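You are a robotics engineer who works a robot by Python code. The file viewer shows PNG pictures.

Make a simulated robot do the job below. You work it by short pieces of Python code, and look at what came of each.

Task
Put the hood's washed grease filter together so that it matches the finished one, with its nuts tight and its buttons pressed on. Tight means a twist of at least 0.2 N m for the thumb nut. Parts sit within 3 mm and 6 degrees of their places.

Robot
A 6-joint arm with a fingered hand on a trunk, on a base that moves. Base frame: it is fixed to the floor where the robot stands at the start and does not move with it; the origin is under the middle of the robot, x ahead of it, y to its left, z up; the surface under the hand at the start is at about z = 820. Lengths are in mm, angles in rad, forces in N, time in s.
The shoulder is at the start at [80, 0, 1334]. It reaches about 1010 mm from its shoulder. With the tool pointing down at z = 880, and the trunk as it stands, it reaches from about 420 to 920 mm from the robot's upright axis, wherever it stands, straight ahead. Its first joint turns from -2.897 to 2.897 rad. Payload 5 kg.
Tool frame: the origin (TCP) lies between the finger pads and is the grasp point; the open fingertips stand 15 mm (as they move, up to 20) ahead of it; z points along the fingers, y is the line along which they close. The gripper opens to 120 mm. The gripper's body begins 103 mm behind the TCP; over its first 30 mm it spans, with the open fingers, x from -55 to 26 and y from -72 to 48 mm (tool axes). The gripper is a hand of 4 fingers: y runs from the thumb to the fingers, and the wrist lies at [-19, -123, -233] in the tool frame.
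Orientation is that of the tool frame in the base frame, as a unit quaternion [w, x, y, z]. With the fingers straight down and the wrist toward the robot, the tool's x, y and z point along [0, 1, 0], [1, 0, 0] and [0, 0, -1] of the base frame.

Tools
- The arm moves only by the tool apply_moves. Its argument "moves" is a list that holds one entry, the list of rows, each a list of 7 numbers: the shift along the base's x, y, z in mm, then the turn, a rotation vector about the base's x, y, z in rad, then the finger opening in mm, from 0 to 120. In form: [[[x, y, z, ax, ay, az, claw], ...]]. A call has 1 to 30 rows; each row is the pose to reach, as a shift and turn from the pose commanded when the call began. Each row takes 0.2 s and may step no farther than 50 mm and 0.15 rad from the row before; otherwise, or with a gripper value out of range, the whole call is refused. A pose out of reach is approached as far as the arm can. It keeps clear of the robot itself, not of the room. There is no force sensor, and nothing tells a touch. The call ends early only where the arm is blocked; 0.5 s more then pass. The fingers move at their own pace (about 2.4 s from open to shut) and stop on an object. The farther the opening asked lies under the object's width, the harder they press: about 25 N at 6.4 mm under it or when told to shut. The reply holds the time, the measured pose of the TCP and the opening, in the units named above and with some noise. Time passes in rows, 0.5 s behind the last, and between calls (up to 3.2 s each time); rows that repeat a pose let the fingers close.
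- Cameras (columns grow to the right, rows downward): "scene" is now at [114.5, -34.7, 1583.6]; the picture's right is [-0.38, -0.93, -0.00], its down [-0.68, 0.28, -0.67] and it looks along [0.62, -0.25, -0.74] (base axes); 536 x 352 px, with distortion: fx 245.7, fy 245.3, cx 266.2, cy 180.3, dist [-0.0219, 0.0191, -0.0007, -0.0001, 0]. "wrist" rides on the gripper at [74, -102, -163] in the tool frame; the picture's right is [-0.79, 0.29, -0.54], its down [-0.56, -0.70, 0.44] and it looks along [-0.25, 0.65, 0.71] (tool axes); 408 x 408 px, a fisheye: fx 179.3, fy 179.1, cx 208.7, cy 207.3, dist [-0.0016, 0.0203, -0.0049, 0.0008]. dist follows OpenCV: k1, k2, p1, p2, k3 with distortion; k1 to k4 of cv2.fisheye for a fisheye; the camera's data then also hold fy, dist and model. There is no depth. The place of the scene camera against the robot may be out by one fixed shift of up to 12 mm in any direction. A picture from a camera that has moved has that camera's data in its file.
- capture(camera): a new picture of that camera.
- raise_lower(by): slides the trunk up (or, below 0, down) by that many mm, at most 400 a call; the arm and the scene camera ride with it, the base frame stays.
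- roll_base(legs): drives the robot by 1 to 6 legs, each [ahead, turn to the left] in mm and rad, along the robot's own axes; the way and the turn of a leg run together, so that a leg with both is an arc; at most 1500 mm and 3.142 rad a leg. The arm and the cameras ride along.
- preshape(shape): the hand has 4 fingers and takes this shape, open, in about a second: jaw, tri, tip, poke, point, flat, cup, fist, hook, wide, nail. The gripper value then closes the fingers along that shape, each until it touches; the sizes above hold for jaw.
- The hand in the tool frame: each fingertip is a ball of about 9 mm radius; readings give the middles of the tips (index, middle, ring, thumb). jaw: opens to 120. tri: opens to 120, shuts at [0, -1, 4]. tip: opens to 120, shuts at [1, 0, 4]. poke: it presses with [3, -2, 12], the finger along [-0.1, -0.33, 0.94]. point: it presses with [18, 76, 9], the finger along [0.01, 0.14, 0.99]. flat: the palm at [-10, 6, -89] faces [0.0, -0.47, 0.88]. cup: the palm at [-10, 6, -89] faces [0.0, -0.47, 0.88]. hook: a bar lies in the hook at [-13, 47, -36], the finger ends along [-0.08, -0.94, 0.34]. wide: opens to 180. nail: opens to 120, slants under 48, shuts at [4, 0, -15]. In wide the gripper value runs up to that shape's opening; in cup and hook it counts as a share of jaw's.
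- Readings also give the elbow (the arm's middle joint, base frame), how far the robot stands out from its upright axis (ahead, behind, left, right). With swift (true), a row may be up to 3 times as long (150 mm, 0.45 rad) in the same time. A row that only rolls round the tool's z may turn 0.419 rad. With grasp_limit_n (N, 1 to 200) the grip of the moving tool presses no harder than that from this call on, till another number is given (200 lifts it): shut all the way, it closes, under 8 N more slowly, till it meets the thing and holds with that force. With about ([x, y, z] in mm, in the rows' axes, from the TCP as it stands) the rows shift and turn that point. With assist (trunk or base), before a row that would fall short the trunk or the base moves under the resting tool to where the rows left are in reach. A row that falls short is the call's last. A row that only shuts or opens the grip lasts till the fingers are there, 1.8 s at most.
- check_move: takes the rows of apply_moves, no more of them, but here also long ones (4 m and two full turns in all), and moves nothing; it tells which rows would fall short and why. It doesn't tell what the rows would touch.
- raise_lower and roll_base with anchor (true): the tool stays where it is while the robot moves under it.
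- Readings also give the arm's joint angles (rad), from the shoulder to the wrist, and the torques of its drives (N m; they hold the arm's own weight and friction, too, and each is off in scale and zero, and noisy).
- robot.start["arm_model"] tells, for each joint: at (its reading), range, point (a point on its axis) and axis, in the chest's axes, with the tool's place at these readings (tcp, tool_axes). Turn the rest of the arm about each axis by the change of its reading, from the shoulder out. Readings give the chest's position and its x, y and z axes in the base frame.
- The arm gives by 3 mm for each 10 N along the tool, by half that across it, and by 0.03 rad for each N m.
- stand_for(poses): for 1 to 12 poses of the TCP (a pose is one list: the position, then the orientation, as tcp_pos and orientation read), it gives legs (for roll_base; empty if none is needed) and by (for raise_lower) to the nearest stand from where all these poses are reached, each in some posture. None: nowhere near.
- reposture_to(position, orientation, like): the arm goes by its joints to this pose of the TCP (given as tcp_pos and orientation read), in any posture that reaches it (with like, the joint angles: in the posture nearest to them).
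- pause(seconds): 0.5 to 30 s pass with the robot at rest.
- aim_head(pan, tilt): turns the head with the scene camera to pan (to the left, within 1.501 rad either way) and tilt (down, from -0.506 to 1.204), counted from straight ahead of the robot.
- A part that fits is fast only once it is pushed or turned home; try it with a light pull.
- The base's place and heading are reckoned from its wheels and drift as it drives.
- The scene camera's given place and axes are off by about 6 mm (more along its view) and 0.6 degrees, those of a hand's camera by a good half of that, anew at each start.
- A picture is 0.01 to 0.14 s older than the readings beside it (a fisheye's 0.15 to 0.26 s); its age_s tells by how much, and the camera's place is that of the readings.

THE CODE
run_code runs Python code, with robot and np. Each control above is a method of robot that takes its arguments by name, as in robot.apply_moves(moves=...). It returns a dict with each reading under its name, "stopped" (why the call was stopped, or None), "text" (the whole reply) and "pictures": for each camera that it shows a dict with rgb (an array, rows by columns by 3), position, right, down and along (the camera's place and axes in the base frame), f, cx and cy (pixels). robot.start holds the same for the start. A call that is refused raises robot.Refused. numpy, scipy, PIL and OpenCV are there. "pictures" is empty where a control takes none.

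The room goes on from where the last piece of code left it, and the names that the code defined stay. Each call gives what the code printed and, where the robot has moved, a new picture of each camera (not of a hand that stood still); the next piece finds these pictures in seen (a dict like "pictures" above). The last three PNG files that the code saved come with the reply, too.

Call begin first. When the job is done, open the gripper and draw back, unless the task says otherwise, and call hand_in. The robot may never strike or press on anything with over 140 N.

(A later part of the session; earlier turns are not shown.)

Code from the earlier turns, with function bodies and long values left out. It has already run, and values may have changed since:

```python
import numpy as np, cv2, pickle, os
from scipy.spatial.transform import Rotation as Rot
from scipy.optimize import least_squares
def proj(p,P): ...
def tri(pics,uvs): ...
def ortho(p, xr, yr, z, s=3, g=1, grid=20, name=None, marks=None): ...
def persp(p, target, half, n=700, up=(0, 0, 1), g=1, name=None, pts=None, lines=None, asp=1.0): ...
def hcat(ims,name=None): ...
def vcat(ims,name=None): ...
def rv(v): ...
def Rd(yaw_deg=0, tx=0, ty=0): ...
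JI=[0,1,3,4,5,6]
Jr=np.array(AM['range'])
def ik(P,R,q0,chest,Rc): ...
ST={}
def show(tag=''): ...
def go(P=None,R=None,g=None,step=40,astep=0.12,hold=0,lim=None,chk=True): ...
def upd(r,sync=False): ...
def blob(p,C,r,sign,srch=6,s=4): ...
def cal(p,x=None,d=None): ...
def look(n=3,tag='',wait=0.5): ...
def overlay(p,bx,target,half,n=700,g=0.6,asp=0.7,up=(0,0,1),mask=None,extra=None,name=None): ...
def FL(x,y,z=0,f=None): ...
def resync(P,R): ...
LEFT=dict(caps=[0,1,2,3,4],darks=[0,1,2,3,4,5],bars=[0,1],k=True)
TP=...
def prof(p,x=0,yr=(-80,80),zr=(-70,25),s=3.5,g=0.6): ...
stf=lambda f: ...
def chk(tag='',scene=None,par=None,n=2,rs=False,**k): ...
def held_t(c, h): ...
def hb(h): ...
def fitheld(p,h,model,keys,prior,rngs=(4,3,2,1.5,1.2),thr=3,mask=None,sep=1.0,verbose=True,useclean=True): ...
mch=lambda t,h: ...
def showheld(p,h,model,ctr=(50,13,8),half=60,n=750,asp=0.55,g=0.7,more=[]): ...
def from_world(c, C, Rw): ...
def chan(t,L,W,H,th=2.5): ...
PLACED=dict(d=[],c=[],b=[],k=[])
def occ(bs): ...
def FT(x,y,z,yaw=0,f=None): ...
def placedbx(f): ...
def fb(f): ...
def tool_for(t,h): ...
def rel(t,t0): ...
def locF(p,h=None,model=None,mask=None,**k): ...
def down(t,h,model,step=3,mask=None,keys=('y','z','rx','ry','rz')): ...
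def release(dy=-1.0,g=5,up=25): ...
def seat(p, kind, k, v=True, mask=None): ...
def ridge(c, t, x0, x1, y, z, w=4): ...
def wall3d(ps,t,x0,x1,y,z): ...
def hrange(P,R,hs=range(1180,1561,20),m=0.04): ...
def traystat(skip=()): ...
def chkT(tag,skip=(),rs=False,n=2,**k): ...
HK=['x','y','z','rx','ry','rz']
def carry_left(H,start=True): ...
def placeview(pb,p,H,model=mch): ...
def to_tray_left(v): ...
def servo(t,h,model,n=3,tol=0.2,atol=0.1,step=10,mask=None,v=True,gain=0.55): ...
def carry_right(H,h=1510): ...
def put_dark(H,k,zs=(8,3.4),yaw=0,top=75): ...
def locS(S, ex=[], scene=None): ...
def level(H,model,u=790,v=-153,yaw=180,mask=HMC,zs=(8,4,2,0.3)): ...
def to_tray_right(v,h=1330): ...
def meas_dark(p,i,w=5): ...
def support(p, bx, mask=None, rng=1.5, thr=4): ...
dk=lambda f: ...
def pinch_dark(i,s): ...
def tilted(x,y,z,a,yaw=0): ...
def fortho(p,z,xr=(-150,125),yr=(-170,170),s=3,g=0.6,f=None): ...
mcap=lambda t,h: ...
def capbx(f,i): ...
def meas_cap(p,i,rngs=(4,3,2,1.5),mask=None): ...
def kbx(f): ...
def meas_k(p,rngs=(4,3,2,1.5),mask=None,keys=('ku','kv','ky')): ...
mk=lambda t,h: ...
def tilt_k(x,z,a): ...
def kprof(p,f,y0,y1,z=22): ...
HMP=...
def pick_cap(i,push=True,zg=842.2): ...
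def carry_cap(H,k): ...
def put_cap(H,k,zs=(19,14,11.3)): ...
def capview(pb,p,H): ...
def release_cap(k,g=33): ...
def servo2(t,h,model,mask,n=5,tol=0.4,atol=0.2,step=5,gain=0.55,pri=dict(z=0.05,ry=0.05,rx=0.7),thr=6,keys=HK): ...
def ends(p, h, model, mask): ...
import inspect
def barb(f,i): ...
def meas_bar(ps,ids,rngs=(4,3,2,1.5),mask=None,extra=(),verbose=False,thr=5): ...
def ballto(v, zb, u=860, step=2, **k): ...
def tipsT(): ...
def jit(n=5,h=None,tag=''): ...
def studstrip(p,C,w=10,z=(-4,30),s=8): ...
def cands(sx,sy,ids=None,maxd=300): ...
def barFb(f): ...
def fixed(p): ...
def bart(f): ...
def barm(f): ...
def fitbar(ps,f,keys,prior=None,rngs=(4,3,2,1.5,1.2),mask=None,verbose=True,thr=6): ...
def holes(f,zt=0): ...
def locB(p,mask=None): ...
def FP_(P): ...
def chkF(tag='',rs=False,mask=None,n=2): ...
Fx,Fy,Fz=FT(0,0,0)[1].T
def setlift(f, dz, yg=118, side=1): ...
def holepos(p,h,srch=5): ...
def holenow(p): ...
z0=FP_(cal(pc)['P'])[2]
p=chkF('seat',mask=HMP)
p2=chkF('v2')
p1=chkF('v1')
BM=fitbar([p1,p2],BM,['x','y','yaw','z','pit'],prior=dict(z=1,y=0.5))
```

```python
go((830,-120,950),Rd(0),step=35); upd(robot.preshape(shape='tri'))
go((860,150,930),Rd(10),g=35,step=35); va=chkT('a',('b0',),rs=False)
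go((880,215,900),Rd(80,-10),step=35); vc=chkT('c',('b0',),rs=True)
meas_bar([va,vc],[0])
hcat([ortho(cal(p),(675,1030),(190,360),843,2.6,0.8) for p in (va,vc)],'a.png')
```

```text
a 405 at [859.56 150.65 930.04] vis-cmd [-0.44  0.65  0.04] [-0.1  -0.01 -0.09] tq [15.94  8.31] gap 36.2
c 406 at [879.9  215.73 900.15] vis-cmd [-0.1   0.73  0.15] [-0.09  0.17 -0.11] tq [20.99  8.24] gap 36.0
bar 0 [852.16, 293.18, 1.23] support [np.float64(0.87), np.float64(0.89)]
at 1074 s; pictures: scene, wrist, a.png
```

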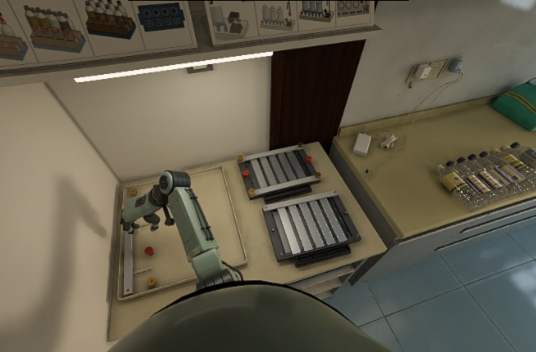

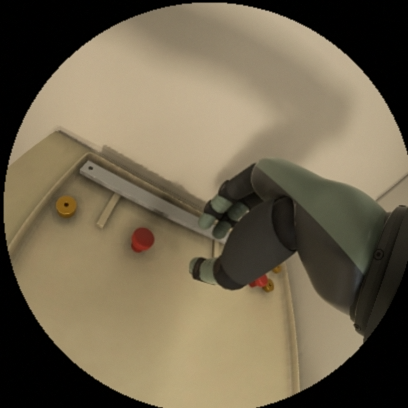

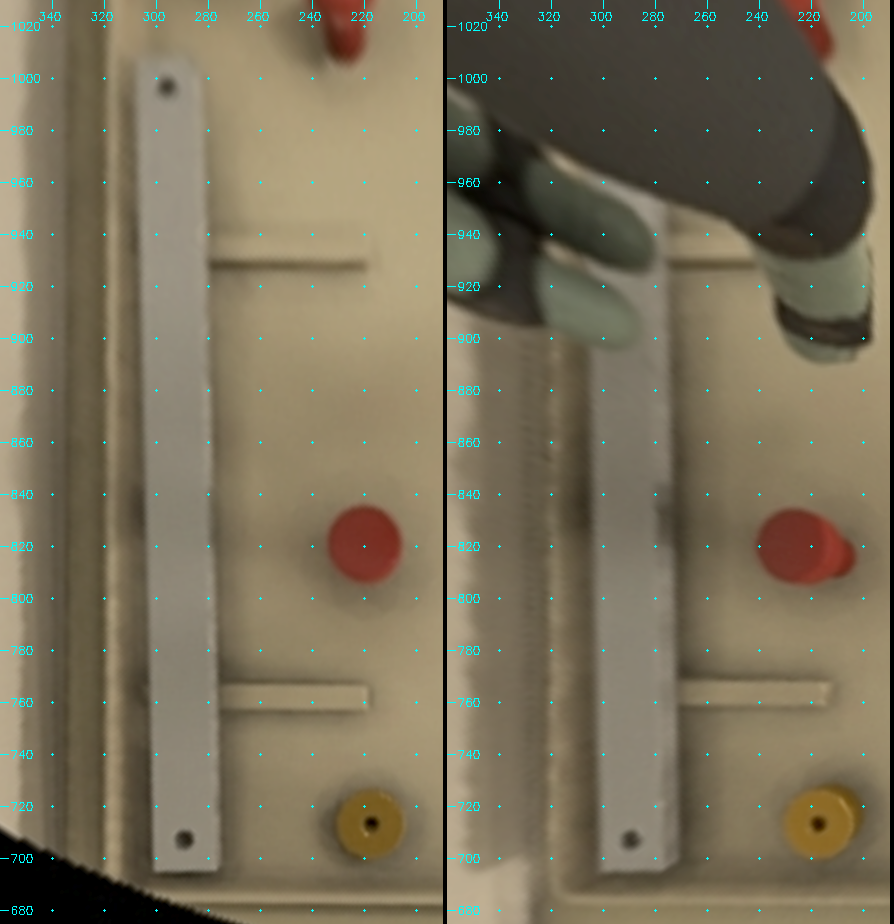

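```python
Rg=Rd(91,-15); go((853,250,885),Rg,g=26,step=15,hold=2); print(ST['tips'])
off=Rg@np.r_[0,ST['tips'][:2,1:].mean(0)]; print(off, Rg@ST['tips'][3])
def ballto(v,zb,u=853,step=2,**k): return go(np.array([u,v,zb+9])-off,Rg,step=step,**k)
sk=('b0',)
ballto(300,856,step=8); p=chkT('856',sk,rs=True)
ballto(308.3,848,step=3); p=chkT('848',sk)
ballto(308.3,842); p=chkT('842',sk)
ballto(308.0,839.6,step=1); p=chkT('839.6',sk)
ballto(303,839.0,step=1); p=chkT('drag',sk)
meas_bar([p],[0],rngs=(6,4,3,2,1.5),mask=HMP)
hcat([overlay(cal(p),barb(TP,0),(800,295,842),110,900,g=0.8,asp=0.6)],'a.png')
```

```text
[[ 11.2  22.3   4.9]
 [-10.6  22.3   4.8]
 [-32.8  -8.4 -65. ]
 [  0.1 -23.6   4.2]]
[-0.4  22.79  1.09] [  0.28 -21.71 -10.17]
856 407 at [854.07 277.85 863.83] vis-cmd [ 0.67  0.65 -0.08] [ 0.1  -0.18  0.05] tq [21.42  8.04] gap 24.6
848 408 at [853.11 285.5  856.2 ] vis-cmd [-0.29 -0.01  0.28] [ 0.17 -0.17  0.01] tq [22.13  7.88] gap 24.6
842 409 at [852.62 286.21 849.97] vis-cmd [-0.78  0.7   0.06] [ 0.09 -0.2   0.07] tq [22.49  7.16] gap 24.6
839.6 410 at [853.23 285.33 848.2 ] vis-cmd [-0.17  0.12  0.69] [ 0.16 -0.26  0.03] tq [21.1   7.13] gap 24.7
drag 411 at [852.41 280.66 847.9 ] vis-cmd [-0.99  0.45  0.98] [ 0.27 -0.3   0.09] tq [20.46  6.22] gap 26.1
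bar 0 [852.84, 289.37, 1.52] support [np.float64(0.96)]
at 1085 s; pictures: scene, wrist, a.png
```

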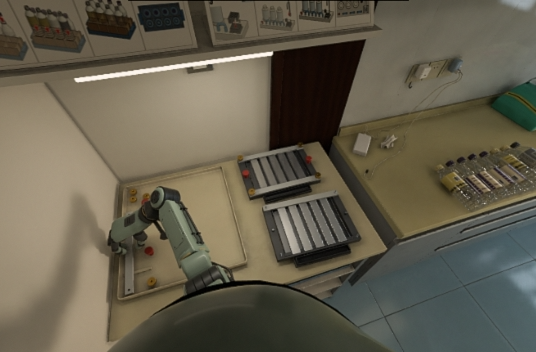

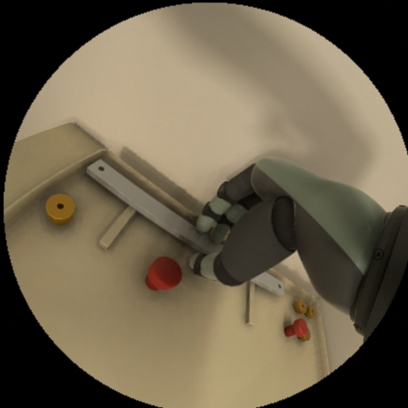

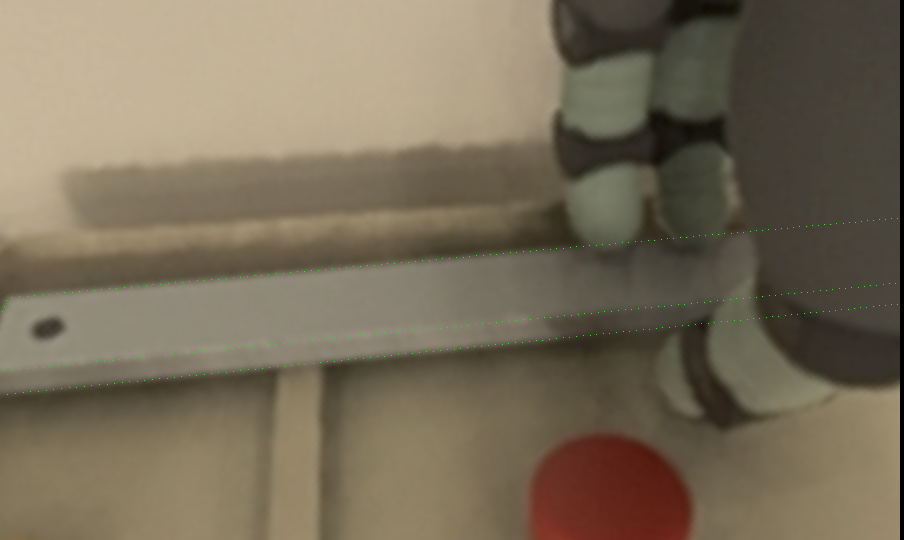

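```python
ballto(291,839.2,step=1.5); p=chkT('drag',sk); TP['bv0']-=12
meas_bar([p],[0],rngs=(8,6,4,3,2,1.5),mask=HMP)
ballto(279,839.2,step=1.5); p=chkT('drag',sk); TP['bv0']-=12
meas_bar([p],[0],rngs=(8,6,4,3,2,1.5),mask=HMP)
go(ST['cP']+[0,1,8],step=3); go(ST['cP']+[0,0,20],g=35,step=8); go((853,255,880),Rd(90,-3),step=10); p=chkT('view',sk,rs=True)
meas_bar([p],[0],rngs=(6,4,3,2,1.5))
hcat([overlay(cal(p),barb(TP,0),(800,265,842),130,900,g=0.8,asp=0.6)],'a.png')
```

```text
drag 412 at [853.18 268.46 848.41] vis-cmd [-0.22  0.26  1.29] [ 0.26 -0.38 -0.01] tq [19.04  5.98] gap 27.1
bar 0 [852.93, 277.67, 1.1] support [np.float64(0.97)]
drag 413 at [852.59 256.98 847.84] vis-cmd [-0.81  0.77  0.72] [ 0.29 -0.34  0.07] tq [20.07  6.07] gap 27.7
bar 0 [853.45, 264.78, 1.53] support [np.float64(0.95)]
view 414 at [852.6  254.94 880.31] vis-cmd [-0.4  -0.06  0.31] [-0.02  0.23 -0.1 ] tq [21.76  7.87] gap 34.9
bar 0 [852.31, 264.44, 1.15] support [np.float64(0.85)]
at 1094 s; pictures: scene, wrist, a.png
```

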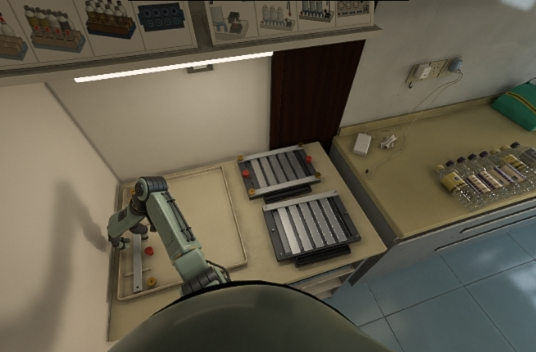

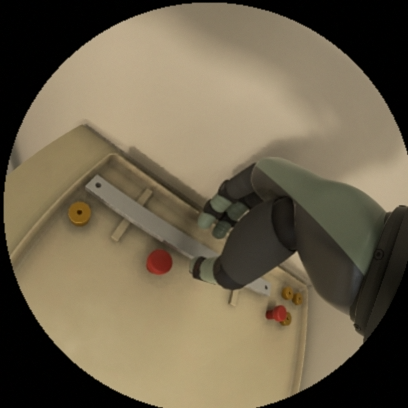

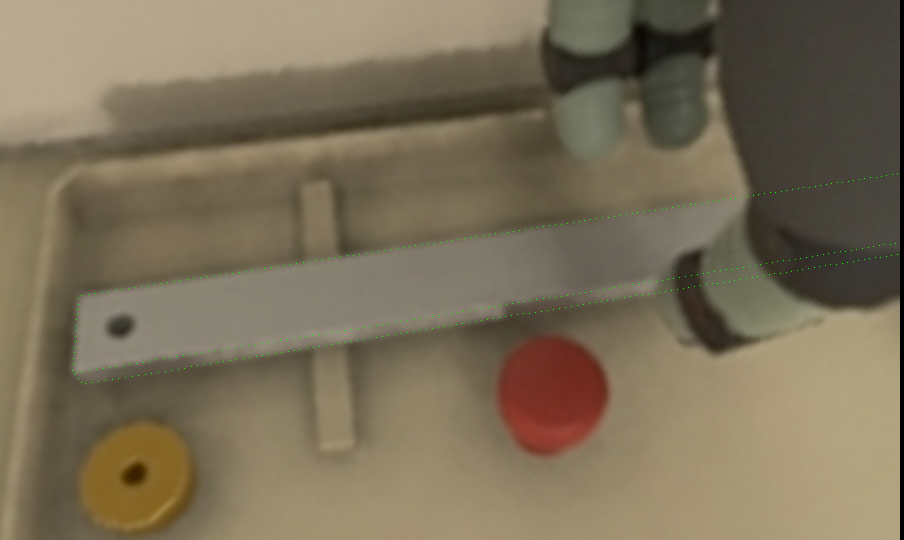

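```python
u,v=TP['bu0'],TP['bv0']; Rg=Rd(90+TP['by0'],-3)
go((u+0.3,v+0.5,860),Rg,g=33,step=8); p=chkT('860',sk,rs=True); meas_bar([p],[0])
u,v=TP['bu0'],TP['bv0']
go((u+0.3,v+0.5,848),Rg,step=4); go((u+0.3,v+0.5,844),Rg,step=2); p=chkT('844',sk); dz=cal(p)['P'][2]-844
go((u+0.3,v+0.5,841.8-dz),Rg,step=1.5); p=chkT('low',sk)
go(g=0,lim=20,hold=3); pc=chkT('closed',sk); meas_bar([pc],[0],mask=HMP); print(ST['tips'])
HB=from_world(cal(pc),(TP['bu0'],TP['bv0'],TP['bz']-7.8),rv([0,0,np.radians(180+TP['by0'])])); HB.update(L=316,W=24.2,H=7.8)
HB=fitheld(pc,HB,mk,HK,dict(z=0.3,ry=0.1,rx=0.5),mask=HMP,rngs=(3,2,1.5,1.2),thr=5)
go(ST['cP']+[0,0,10],step=3); go(ST['cP']+[0,-5,45],step=10); pl=look(n=4)
HB=fitheld(pl,HB,mk,HK,dict(z=0.3,ry=1,rx=1),mask=HMP,rngs=(4,3,2,1.5,1.2),thr=5)
LEFT['bars']=[]
vcat([showheld(pl,HB,mk,ctr=(80,0,5),half=100,asp=0.4),showheld(pl,HB,mk,ctr=(-130,0,5),half=50,asp=0.4)],'a.png'); show()
```

```text
860 415 at [851.51 264.78 858.54] vis-cmd [-1.1  -0.16 -1.46] [ 0.24 -0.16  0.1 ] tq [21.95  8.32] gap 34.4
bar 0 [852.93, 263.07, 1.19] support [np.float64(0.9)]
844 416 at [854.02 263.69 844.83] vis-cmd [0.79 0.12 0.83] [-0.22  0.04  0.13] tq [22.09  7.83] gap 34.4
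low 417 at [853.44 263.09 842.06] vis-cmd [ 0.22 -0.48  1.09] [-0.35  0.05  0.11] tq [21.52  6.68] gap 34.8
closed 418 at [853.6  263.07 841.95] vis-cmd [ 0.37 -0.5   0.98] [-0.29 -0.03  0.13] tq [21.39  7.35] gap 20.2
bar 0 [852.03, 263.36, 1.11] support [np.float64(0.9)]
[[ 11.   20.    3.5]
 [ -9.5  19.1   3.6]
 [-32.9  -5.4 -77.5]
 [  0.4 -18.2   2.3]]
x=1.28(0.30) y=0.24(0.19) z=8.45(0.26) rx=2.93(0.39) ry=-0.00(0.10) rz=0.14(0.08)
418 172 0.24 [-0. -0.  0.  0.  0.  0.]
D rms [0. 0. 0. 0. 0. 0.] med 0.23875465617063168
x=4.07(1.76) y=0.42(0.21) z=8.54(0.29) rx=4.82(0.50) ry=0.71(0.43) rz=0.62(0.27)
419 173 0.07 [ 0. -0.  0.  0. -0.  0.]
D rms [0. 0. 0. 0. 0. 0.] med 0.06784373721907466
 P [853.96 258.14 895.1 ] err [ 0.73 -0.43 -0.87] [-0.25  0.14  0.16] gap 20.2 q [-0.32  0.45  1.32  0.66 -1.55 -1.22] el [ 552.   22. 1089.]
at 1104 s; pictures: scene, wrist, a.png
```

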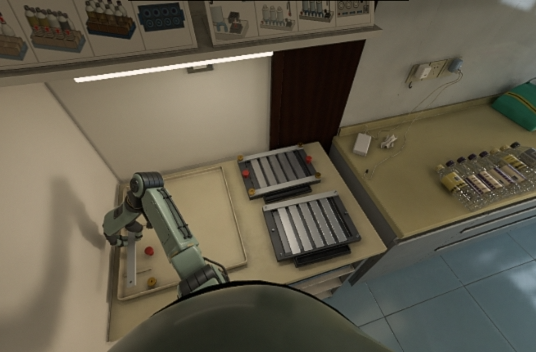

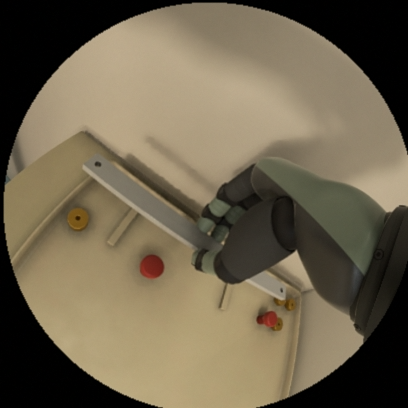

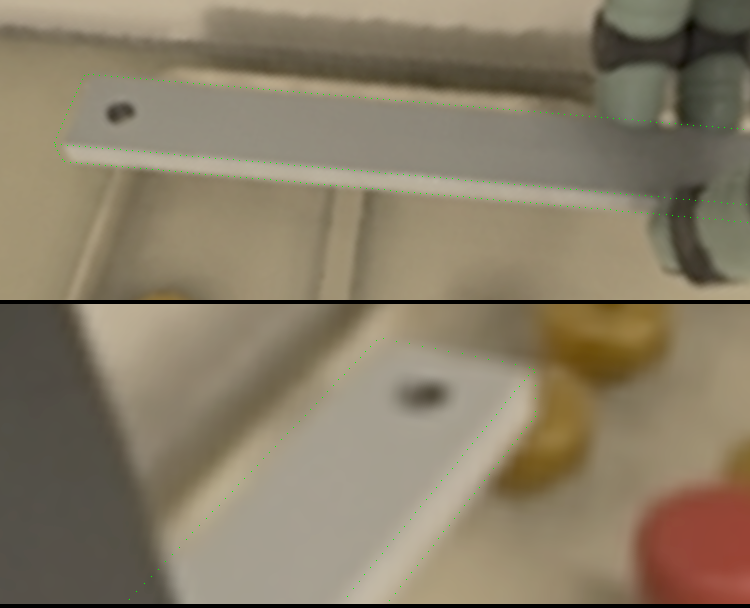

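```python
def holepx(p,h,s,srch=5):
    c=cal(p); t=held_t(c,h); C=t[0]+t[1]@np.array([s*146,0,h['H']])
    b_,st=blob(c,C,3.5,-1,srch); return proj(c,b_),b_,st
HB0=from_world(cal(pc),(TP['bu0'],TP['bv0'],TP['bz']-7.8),rv([0,0,np.radians(180+TP['by0'])])); HB0.update(L=316,W=24.2,H=7.8)
t0=held_t(cal(pc),HB0)
AP=[(holepx(pc,HB0,s)[1]-t0[0])@t0[1] for s in (1,-1)]; print(AP)
HB0['x']+=AP[0][0]-146; AP=[a-np.array([AP[0][0]-146,0,0]) for a in AP]; print(AP,HB0)
def fithole(p,h,sx=0.4,srch=6):
    c=cal(p); obs=[holepx(p,h,s,srch) for s in (1,-1)]; ks=['x','y','ry','rz']
    def f(v):
        hh=dict(h); hh.update(zip(ks,v)); t=held_t(c,hh)
        return np.r_[np.concatenate([(proj(c,t[0]+t[1]@AP[i])-obs[i][0])/0.2 for i in (0,1)]),(v[0]-HB0['x'])/sx]
    s=least_squares(f,[h[k] for k in ks]); hh=dict(h); hh.update(zip(ks,s.x))
    print('  holes',{k:round(float(hh[k]),2) for k in ks},'res',s.fun.round(1),[round(o[2]) for o in obs]); return hh
HB=fithole(pl,HB0)
go((850,60,935),Rd(88,-3),step=25); p=look(n=2); HB=fithole(p,HB)
go((780,-150,935),Rd(-4,-3),step=25,astep=0.1); p=look(n=2); HB=fithole(p,HB)
go(*tool_for(FT(-98,10,80,90),HB),step=25); p1=look(n=3); locF(p1,HB,mk,HMP); HB=fithole(p1,HB)
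go(*tool_for(FT(-98,0,62,90),HB),step=10); p2=look(n=3); locF(p2,HB,mk,HMP); HB=fithole(p2,HB)
show()
vcat([hcat([persp(cal(p),FL(-98,sy*146,50),45,600,g=0.7,asp=0.8,pts=[FL(-98,sy*146,44.5),FL(-98,sy*146,22)]) for sy in (1,-1)]) for p in (p1,p2)],'a.png')
```

```text
[array([145.71,   0.05,   7.8 ]), array([-145.2,    0.1,    7.8])]
[array([146.  ,   0.05,   7.8 ]), array([-144.91,    0.1 ,    7.8 ])] {'x': np.float64(1.2761115950359572), 'y': np.float64(-0.05847851820444073), 'z': np.float64(8.142900225339373), 'rx': np.float64(2.704672406867655), 'ry': np.float64(0.01636547974281986), 'rz': np.float64(0.17100617747288094), 'L': 316, 'W': 24.2, 'H': 7.8}
  holes {'x': 1.5, 'y': -0.17, 'ry': 1.32, 'rz': 0.36} res [ 0.3  0.4 -0.3 -0.   0.6] [26, 27]
  holes {'x': 1.38, 'y': -0.03, 'ry': 1.38, 'rz': 0.55} res [ 0.1  0.2 -0.2 -0.   0.3] [29, 38]
  holes {'x': 0.94, 'y': -0.1, 'ry': 1.51, 'rz': 0.86} res [-0.5 -0.6  0.5  0.1 -0.8] [52, 36]
  holes {'x': 0.94, 'y': -0.18, 'ry': 1.51, 'rz': 0.69} res [-0.5 -0.6  0.5  0.1 -0.8] [49, 29]
  holes {'x': 0.99, 'y': -0.26, 'ry': 1.26, 'rz': 0.84} res [-0.4 -0.5  0.4  0.1 -0.7] [46, 28]
 P [ 657.73 -359.31  894.6 ] err [ 1.07 -0.16  1.94] [ 0.14  0.14 -0.21] gap 19.3 q [ 1.06 -0.    1.95  0.57 -1.54 -0.94] el [ 365.  -76. 1036.]
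at 1117 s; pictures: scene, wrist, a.png
```

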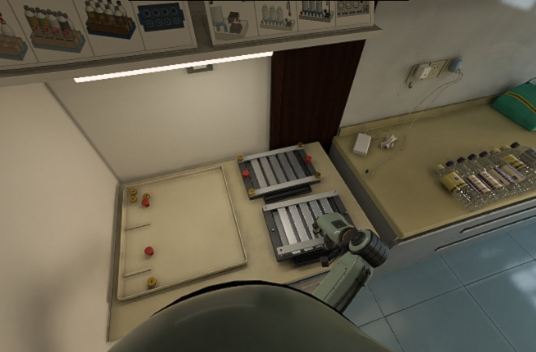

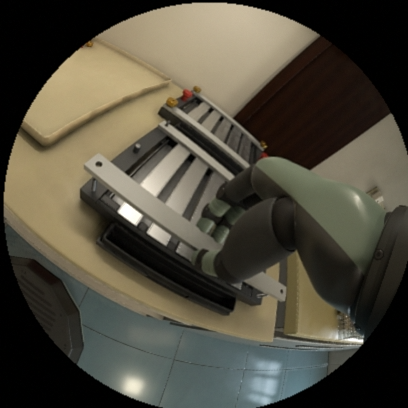

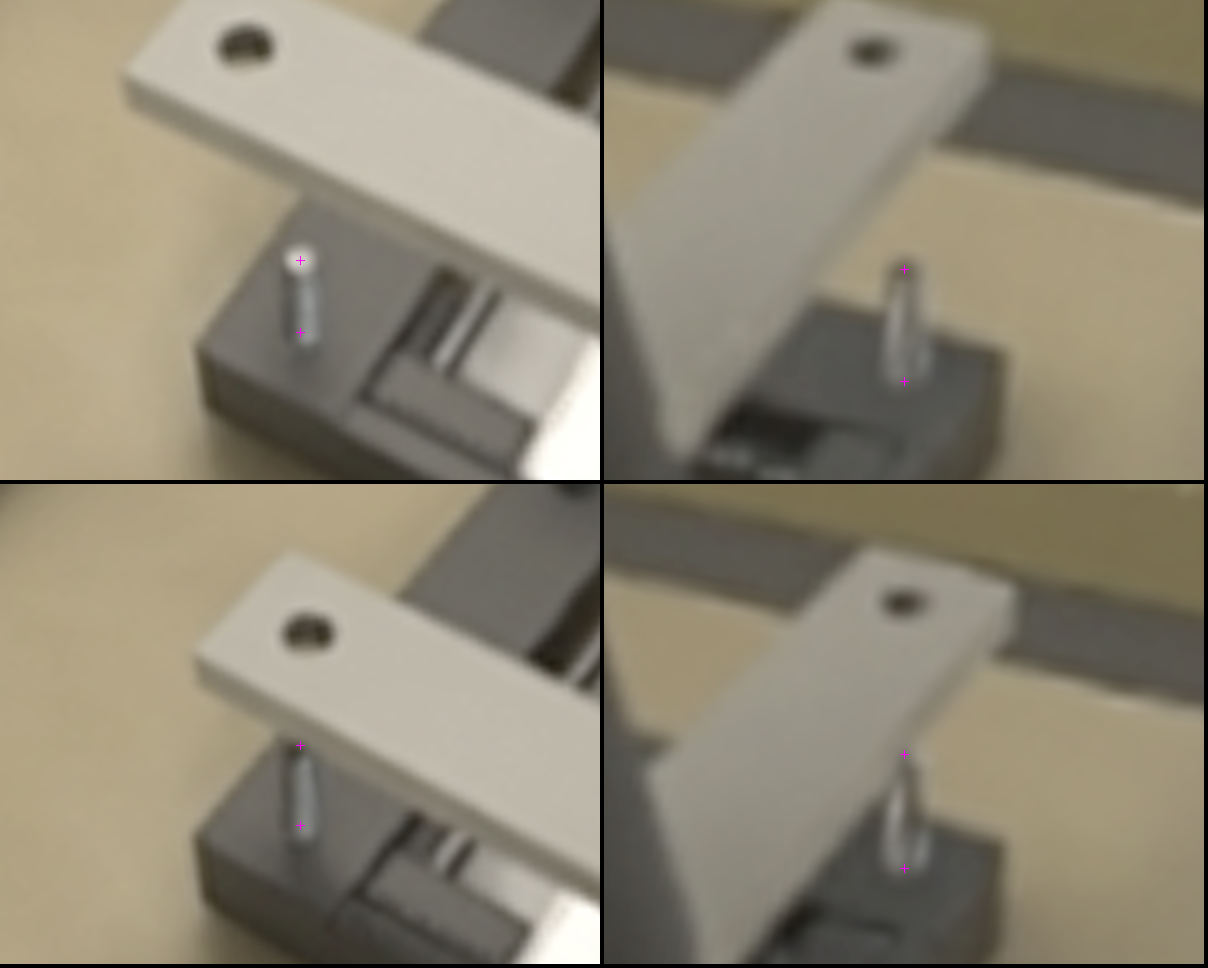

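```python
def barerr(p,h,sx=-1):
    t=held_t(cal(p),h)
    return [FP_(t[0]+t[1]@np.array([s*146,0,0]))-[sx*98,s*146,0] for s in (1,-1)]
def servob(z,h,n=5,tol=0.55,gain=0.55,step=4):
    t=FT(-98,0,z,90)
    for i in range(n):
        go(*tool_for(t,h),step=step); p=look(n=3); P,R=locF(p,h,mk,HMP); h=fithole(p,h)
        e=barerr(p,h); print('servo',p['id'],e,ST['tq'][[1,3]])
        if max(np.abs(e[0][:2]).max(),np.abs(e[1][:2]).max())<tol and abs(e[0][2]-z)<1.5 and abs(e[1][2]-z)<1.5: break
        dP=P-ST['cP'];w=Rot.from_matrix(R@ST['cR'].T).as_rotvec()
        dP=np.where(np.abs(dP)>0.9,dP-np.sign(dP)*0.9*(1-gain),dP*gain)
        resync(ST['cP']+dP,rv(w*gain)@ST['cR'])
    return h,p
HB,p=servob(54,HB,n=2); HB,p=servob(48,HB,n=6)
hcat([persp(cal(p),FL(-98,sy*146,45),45,600,g=0.7,asp=0.8,pts=[FL(-98,sy*146,56),FL(-98,sy*146,22)]) for sy in (1,-1)],'a.png')
```

```text
holes {'x': 0.95, 'y': -0.27, 'ry': 1.28, 'rz': 0.82} res [-0.5 -0.6  0.5  0.1 -0.8] [47, 29]
servo 424 [array([ 1.54, -0.74, 53.9 ]), array([ 0.4 , -0.73, 54.97])] [12.51  8.81]
  holes {'x': 1.01, 'y': -0.25, 'ry': 1.19, 'rz': 0.89} res [-0.4 -0.5  0.4  0.1 -0.7] [46, 27]
servo 425 [array([ 0.15, -0.31, 54.48]), array([ 0.42, -0.31, 54.13])] [12.41  8.85]
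  holes {'x': 0.92, 'y': -0.27, 'ry': 1.2, 'rz': 0.87} res [-0.5 -0.6  0.5  0.1 -0.9] [47, 27]
servo 426 [array([-0.17, -0.56, 48.74]), array([ 0.1 , -0.56, 48.59])] [12.09  9.63]
  holes {'x': 0.92, 'y': -0.24, 'ry': 1.21, 'rz': 0.87} res [-0.5 -0.6  0.5  0.1 -0.9] [48, 28]
servo 427 [array([ 0.12,  0.38, 48.12]), array([ 0.19,  0.38, 47.99])] [12.42  9.44]
at 1121 s; pictures: scene, wrist, a.png
```

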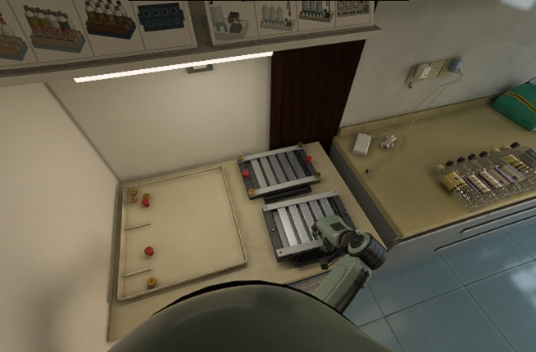

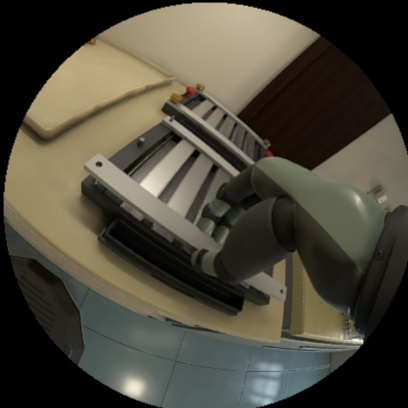

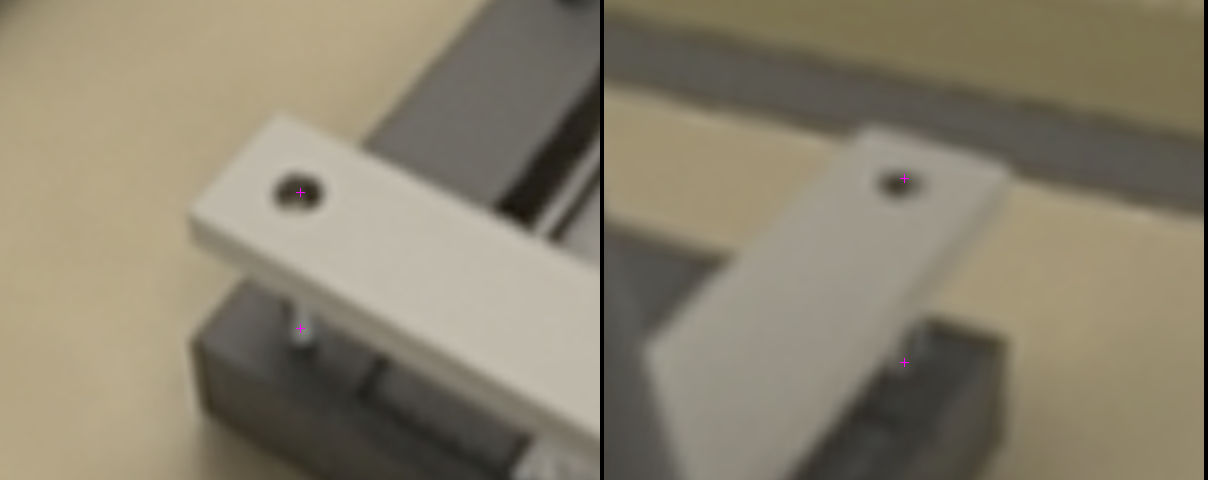

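```python
for z in (44.5,41.5,38):
    go(*tool_for(FT(-98,0,z,90),HB),step=1.5); p=look(n=3); locF(p,HB,mk,HMP); h=fithole(p,HB); e=barerr(p,h); print(z,e,ST['tq'][[1,3]])
    if abs(h['ry']-HB['ry'])>0.6 or max(e[0][2],e[1][2])>z+2: print('blocked'); break
hcat([persp(cal(p),FL(-98,sy*146,40),45,600,g=0.7,asp=0.8,pts=[FL(-98,sy*146,z+8),FL(-98,sy*146,22)]) for sy in (1,-1)],'a.png')
```

```text
holes {'x': 0.95, 'y': -0.39, 'ry': 1.2, 'rz': 0.76} res [-0.5 -0.6  0.5  0.1 -0.8] [51, 29]
44.5 [array([-0.54,  0.  , 44.86]), array([ 0.26,  0.  , 44.85])] [12.38  9.32]
  holes {'x': 0.98, 'y': -0.21, 'ry': 1.27, 'rz': 0.78} res [-0.4 -0.5  0.4  0.1 -0.7] [47, 29]
41.5 [array([-0.24,  0.57, 42.15]), array([ 0.66,  0.57, 41.95])] [12.59  9.2 ]
  holes {'x': 1.3, 'y': 0.14, 'ry': 1.85, 'rz': 0.84} res [ 0.   0.  -0.  -0.   0.1] [42, 23]
38 [array([ 0.2 ,  0.66, 40.28]), array([ 0.99,  0.69, 36.69])] [12.74  8.63]
blocked
at 1126 s; pictures: scene, wrist, a.png
```

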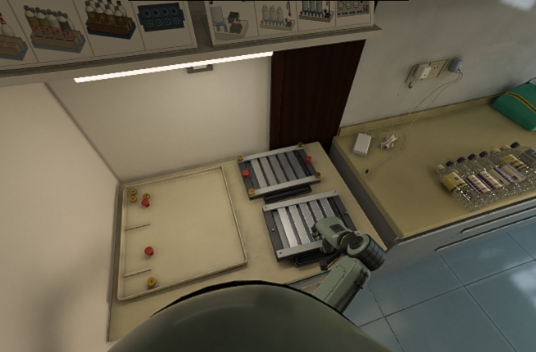

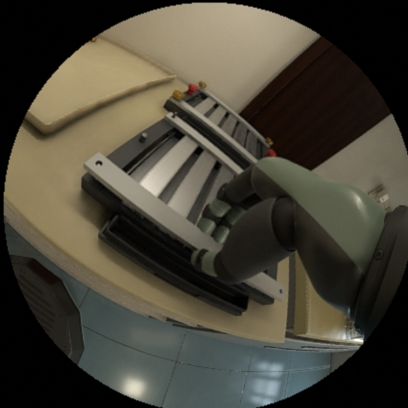

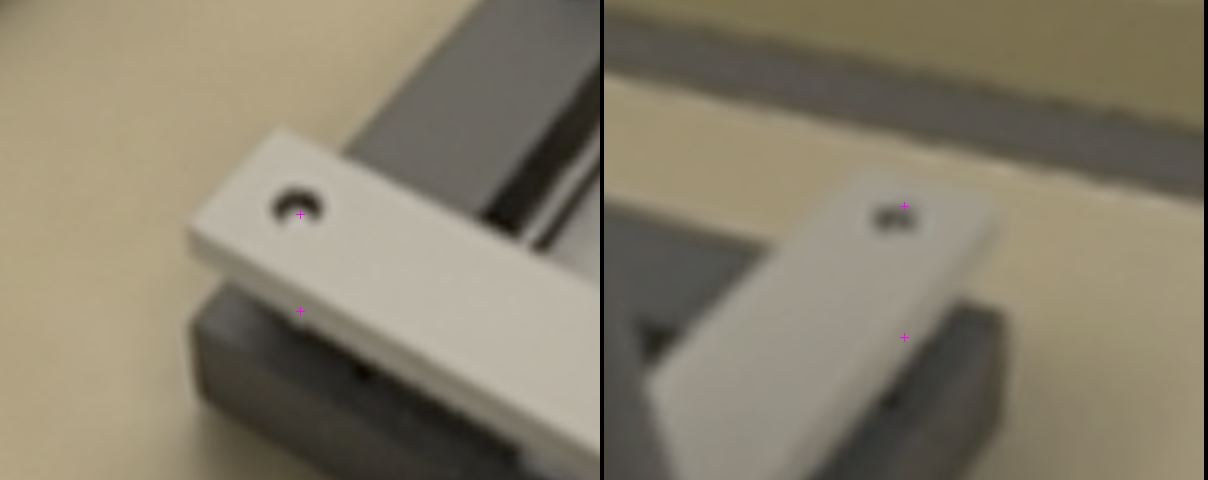

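```python
for z in (33,28.3):
    go(*tool_for(FT(-98,0,z,90),HB),step=1.5); p=look(n=2); P,R=locF(p,HB,mk,HMP); print(z,P-ST['cP'],ST['tq'][[1,3]],ST['gap'])
go(g=32,lim=12,hold=2); go(ST['cP']+[0,0,10],step=4); go(ST['cP']+[0,0,45],step=12)
PLACED['b']=[1,-1]
go(FL(-60,-150,95),Rd(-20),step=30); p1=look(); locF(p1)
go(FL(-80,30,110),Rd(-75),step=30); p2=look(); locF(p2)
vcat([fortho(q,32.3,(-150,125),(-180,180),2.5,0.7) for q in (p1,p2)],'a.png');
```

```text
33 [ 0.21 -0.33  0.35] [12.12  8.42] 19.4
28.3 [0.28 0.15 1.53] [11.42  7.86] 19.8
at 1138 s; pictures: scene, wrist, a.png
```

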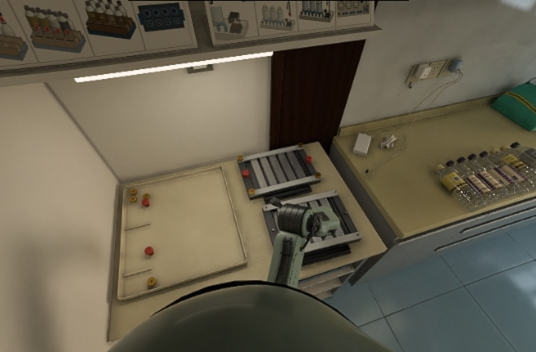

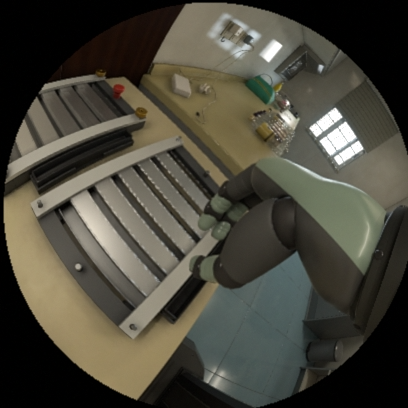

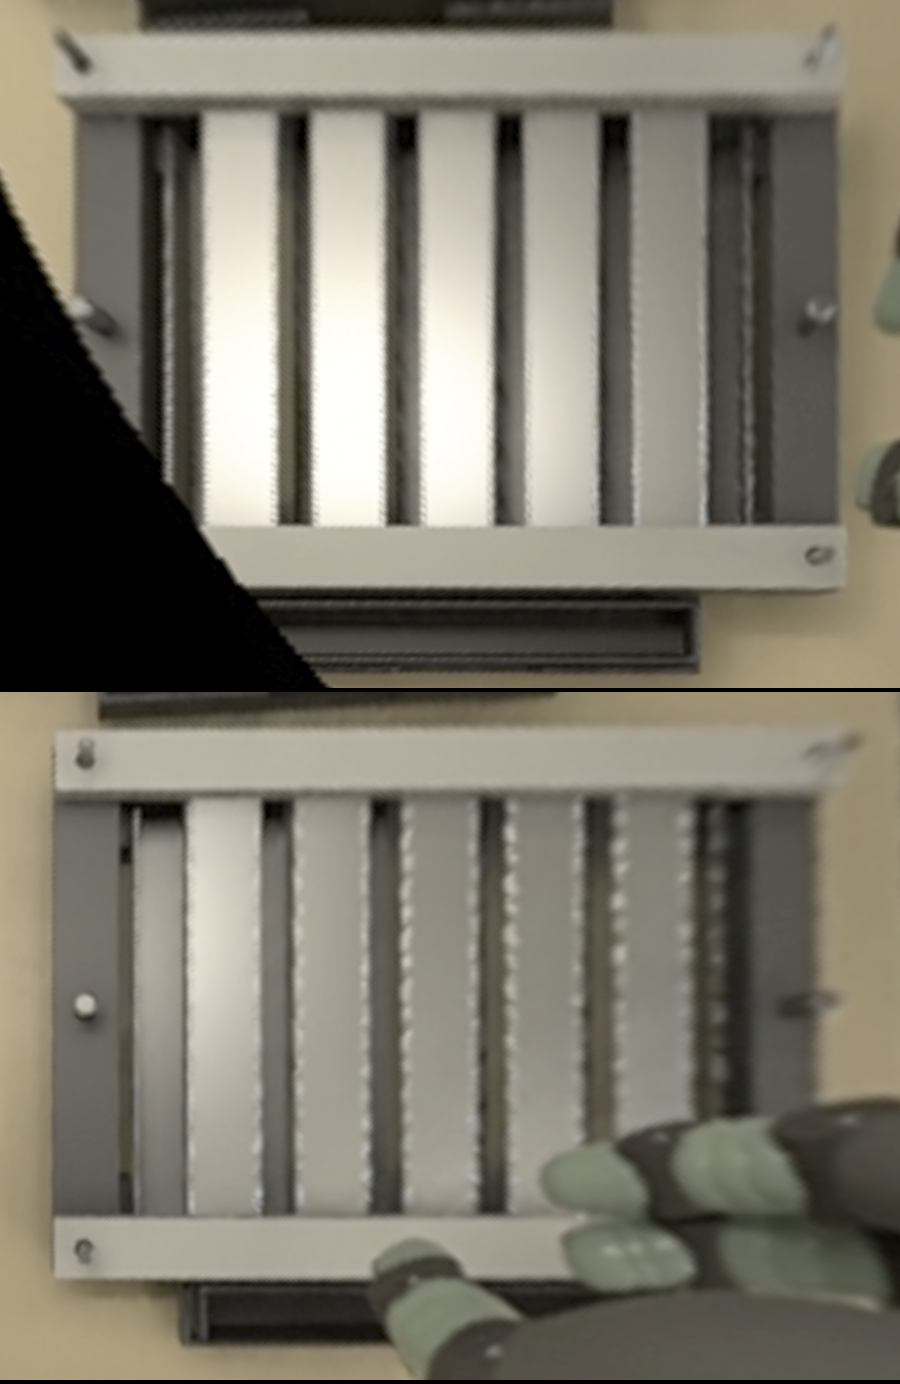

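```python
print(ST['chest'], Jr[JI])
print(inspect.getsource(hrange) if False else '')
def yawscan(P,h,tx=-1.5,y0=-20,marg=0.06):
    ch=ST['chest'].copy(); ch[2]=h
    q0,e=ik(P,Rd(y0,tx),np.array([0.7,0.2,0,1.6,0.2,-1.4,-0.4]),ch,ST['Rc'])
    if e>0.5: return None
    out=[]
    for s in (-1,1):
        q=q0.copy(); y=y0; mx=0
        while abs(y-y0)<260:
            q2,e=ik(P,Rd(y+s*10,tx),q,ch,ST['Rc'])
            m=np.minimum(q2[JI]-Jr[JI,0],Jr[JI,1]-q2[JI])
            if e>0.5 or m.min()<marg or np.abs(q2-q).max()>0.6: why=int(m.argmin()); break
            q=q2; y+=s*10
        out.append((y,why))
    return out
for sx,sy in ((1,1),(1,-1),(-1,1),(-1,-1)):
    P=FL(98*sx,146*sy,52); print(sx,sy,P)
    for h in (1300,1380,1440,1500,1550): print('   ',h,yawscan(P,h))
```

```text
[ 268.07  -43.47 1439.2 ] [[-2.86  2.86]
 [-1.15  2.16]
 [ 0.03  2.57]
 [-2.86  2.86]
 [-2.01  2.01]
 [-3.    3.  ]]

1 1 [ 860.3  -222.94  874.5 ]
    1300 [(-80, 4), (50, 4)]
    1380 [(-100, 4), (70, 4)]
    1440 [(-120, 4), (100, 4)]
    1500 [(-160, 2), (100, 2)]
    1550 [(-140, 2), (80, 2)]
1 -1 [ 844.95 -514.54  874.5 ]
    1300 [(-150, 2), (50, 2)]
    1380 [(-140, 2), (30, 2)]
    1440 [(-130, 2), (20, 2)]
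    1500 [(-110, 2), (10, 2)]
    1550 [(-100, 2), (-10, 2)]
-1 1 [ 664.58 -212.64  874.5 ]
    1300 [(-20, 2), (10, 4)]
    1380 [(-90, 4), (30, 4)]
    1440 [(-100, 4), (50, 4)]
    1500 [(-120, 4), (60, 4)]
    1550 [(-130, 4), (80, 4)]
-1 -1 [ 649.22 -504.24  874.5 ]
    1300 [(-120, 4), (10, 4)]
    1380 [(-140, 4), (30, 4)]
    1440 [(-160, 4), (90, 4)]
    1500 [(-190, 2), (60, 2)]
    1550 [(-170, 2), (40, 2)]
at 1138 s; pictures: none, as the robot has not moved
```

```python
for yw in (45,60,75,90): print(yw,hrange(np.array([713,217,842.]),Rd(yw,-1.5)))
go((800,-120,950),Rd(0),g=38,step=35)
NV=[]
go((800,130,900),Rd(0),step=35); NV.append(chkT('a',(),rs=False,))
go((760,170,885),Rd(45),step=35); NV.append(chkT('b',()))
go((735,215,880),Rd(75),step=35); NV.append(chkT('c',()))
def trihole(ps,C,r=2.5,srch=6):
    cs=[cal(p) for p in ps]; uv=[proj(c,blob(c,np.array(C,float),r,-1,srch)[0]) for c in cs]
    return tri(cs,uv)
print(trihole(NV,(713,217,842)))
hcat([persp(cal(p),(713,217,836),28,450,g=0.7) for p in NV],'a.png')
```

```text
45 (1360, 1560)
60 (1360, 1560)
75 (1360, 1560)
90 (1340, 1560)
a 435 at [799.33 130.73 899.06] vis-cmd [-0.67  0.73 -0.94] [ 0.05 -0.03 -0.02] tq [12.72  9.03] gap 39.6
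b 436 at [760.08 170.67 885.1 ] vis-cmd [0.08 0.67 0.1 ] [ 0.09 -0.11  0.14] tq [11.66  8.99] gap 39.6
c 437 at [735.34 215.24 880.16] vis-cmd [0.34 0.24 0.16] [-0.27  0.07  0.1 ] tq [13.44  8.15] gap 39.6
(array([712.9 , 218.75, 839.74]), [array([ 0.3, -0.1]), array([-0.1, -0. ]), array([-0.1, -0.2])])
at 1149 s; pictures: scene, wrist, a.png
```

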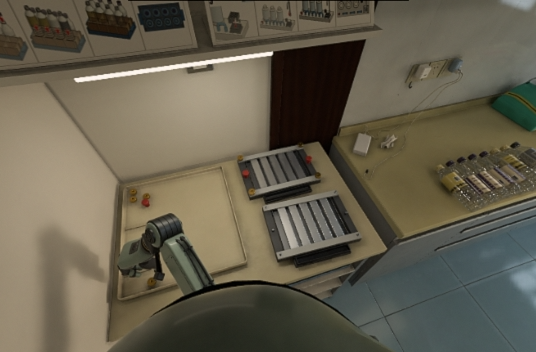

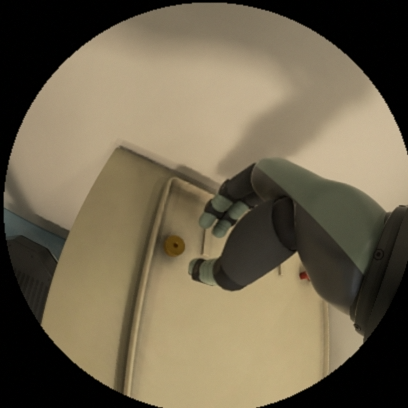

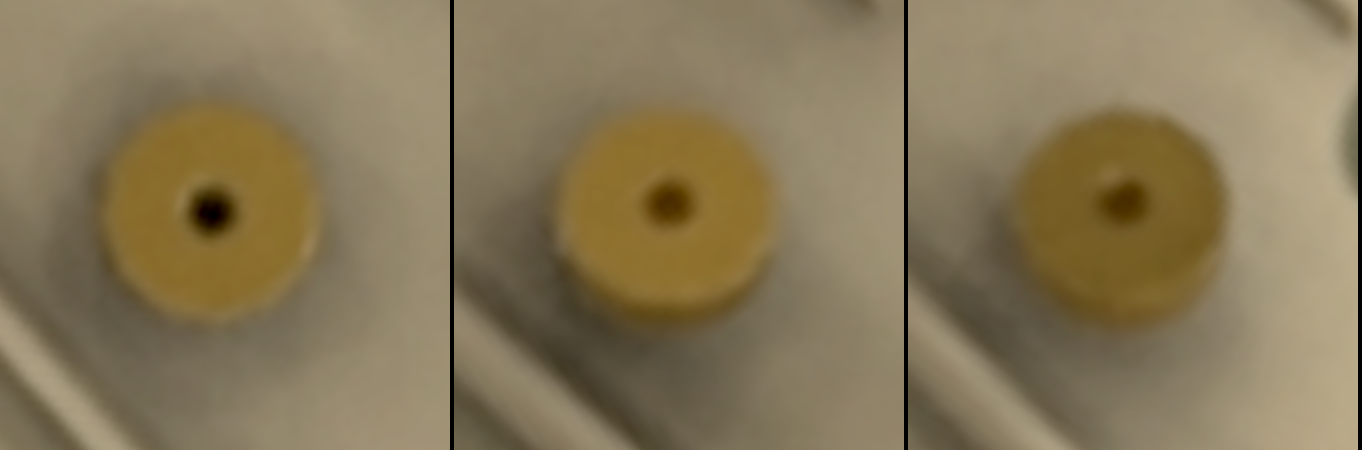

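```python
go((800,170,885),Rd(90,-30),step=25); NV.append(chkT('d',()))
go((850,60,885),Rd(90,-10),step=25); NV.append(chkT('e',()))
go((900,200,890),Rd(75,0),step=25); NV.append(chkT('f',()))
print(trihole(NV,(713,218,840.5)))
def cylpts(C,R,z0,z1,n=48):
    a=np.linspace(0,2*np.pi,n,endpoint=False)
    return np.concatenate([np.c_[C[0]+R*np.cos(a),C[1]+R*np.sin(a),np.full(n,z)] for z in (z0,z1)])
def pdots(c,target,half,pts,n=450,g=0.7,asp=1.0,col=(0,255,0),up=(0,0,1)):
    im=persp(c,target,half,n,g=g,asp=asp,up=up); target=np.asarray(target,float)
    a=target-c['position']; D=np.linalg.norm(a); a/=D; r=np.cross(a,up); r/=np.linalg.norm(r); d=np.cross(a,r); m=im.shape[0]
    q=np.asarray(pts)-c['position']; k=D/(q@a)
    for x,y in zip((q@r)*k*n/2/half+n/2,(q@d)*k*n/2/half+m/2):
        if 0<=x<n-2 and 0<=y<m-2: im[int(round(y)):int(round(y))+2,int(round(x)):int(round(x))+2]=col
    return im
X=trihole(NV,(713,218,840.5))[0]
pts=np.r_[cylpts(X,13.5,X[2],X[2]-9),cylpts(X,7,826.7,826.7,24)]
vcat([hcat([pdots(cal(p),(713,218,836),28,pts) for p in NV[i:i+3]]) for i in (0,3)],'a.png');
```

```text
d 438 at [800.05 170.81 885.15] vis-cmd [0.05 0.81 0.15] [-0.18 -0.02  0.09] tq [16.66  7.64] gap 39.6
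e 439 at [849.75  60.05 885.01] vis-cmd [-0.25  0.05  0.01] [-0.04  0.2   0.02] tq [19.61  7.55] gap 39.5
f 440 at [900.17 200.6  889.8 ] vis-cmd [ 0.17  0.6  -0.2 ] [-0.05 -0.05  0.36] tq [22.22  8.81] gap 39.5
(array([712.28, 218.15, 841.19]), [array([0.4, 0.6]), array([-0.2,  0.1]), array([-0.1, -0.2]), array([0.3, 0.2]), array([0.1, 0.1]), array([ 0.1, -0.5])])
at 1155 s; pictures: scene, wrist, a.png
```

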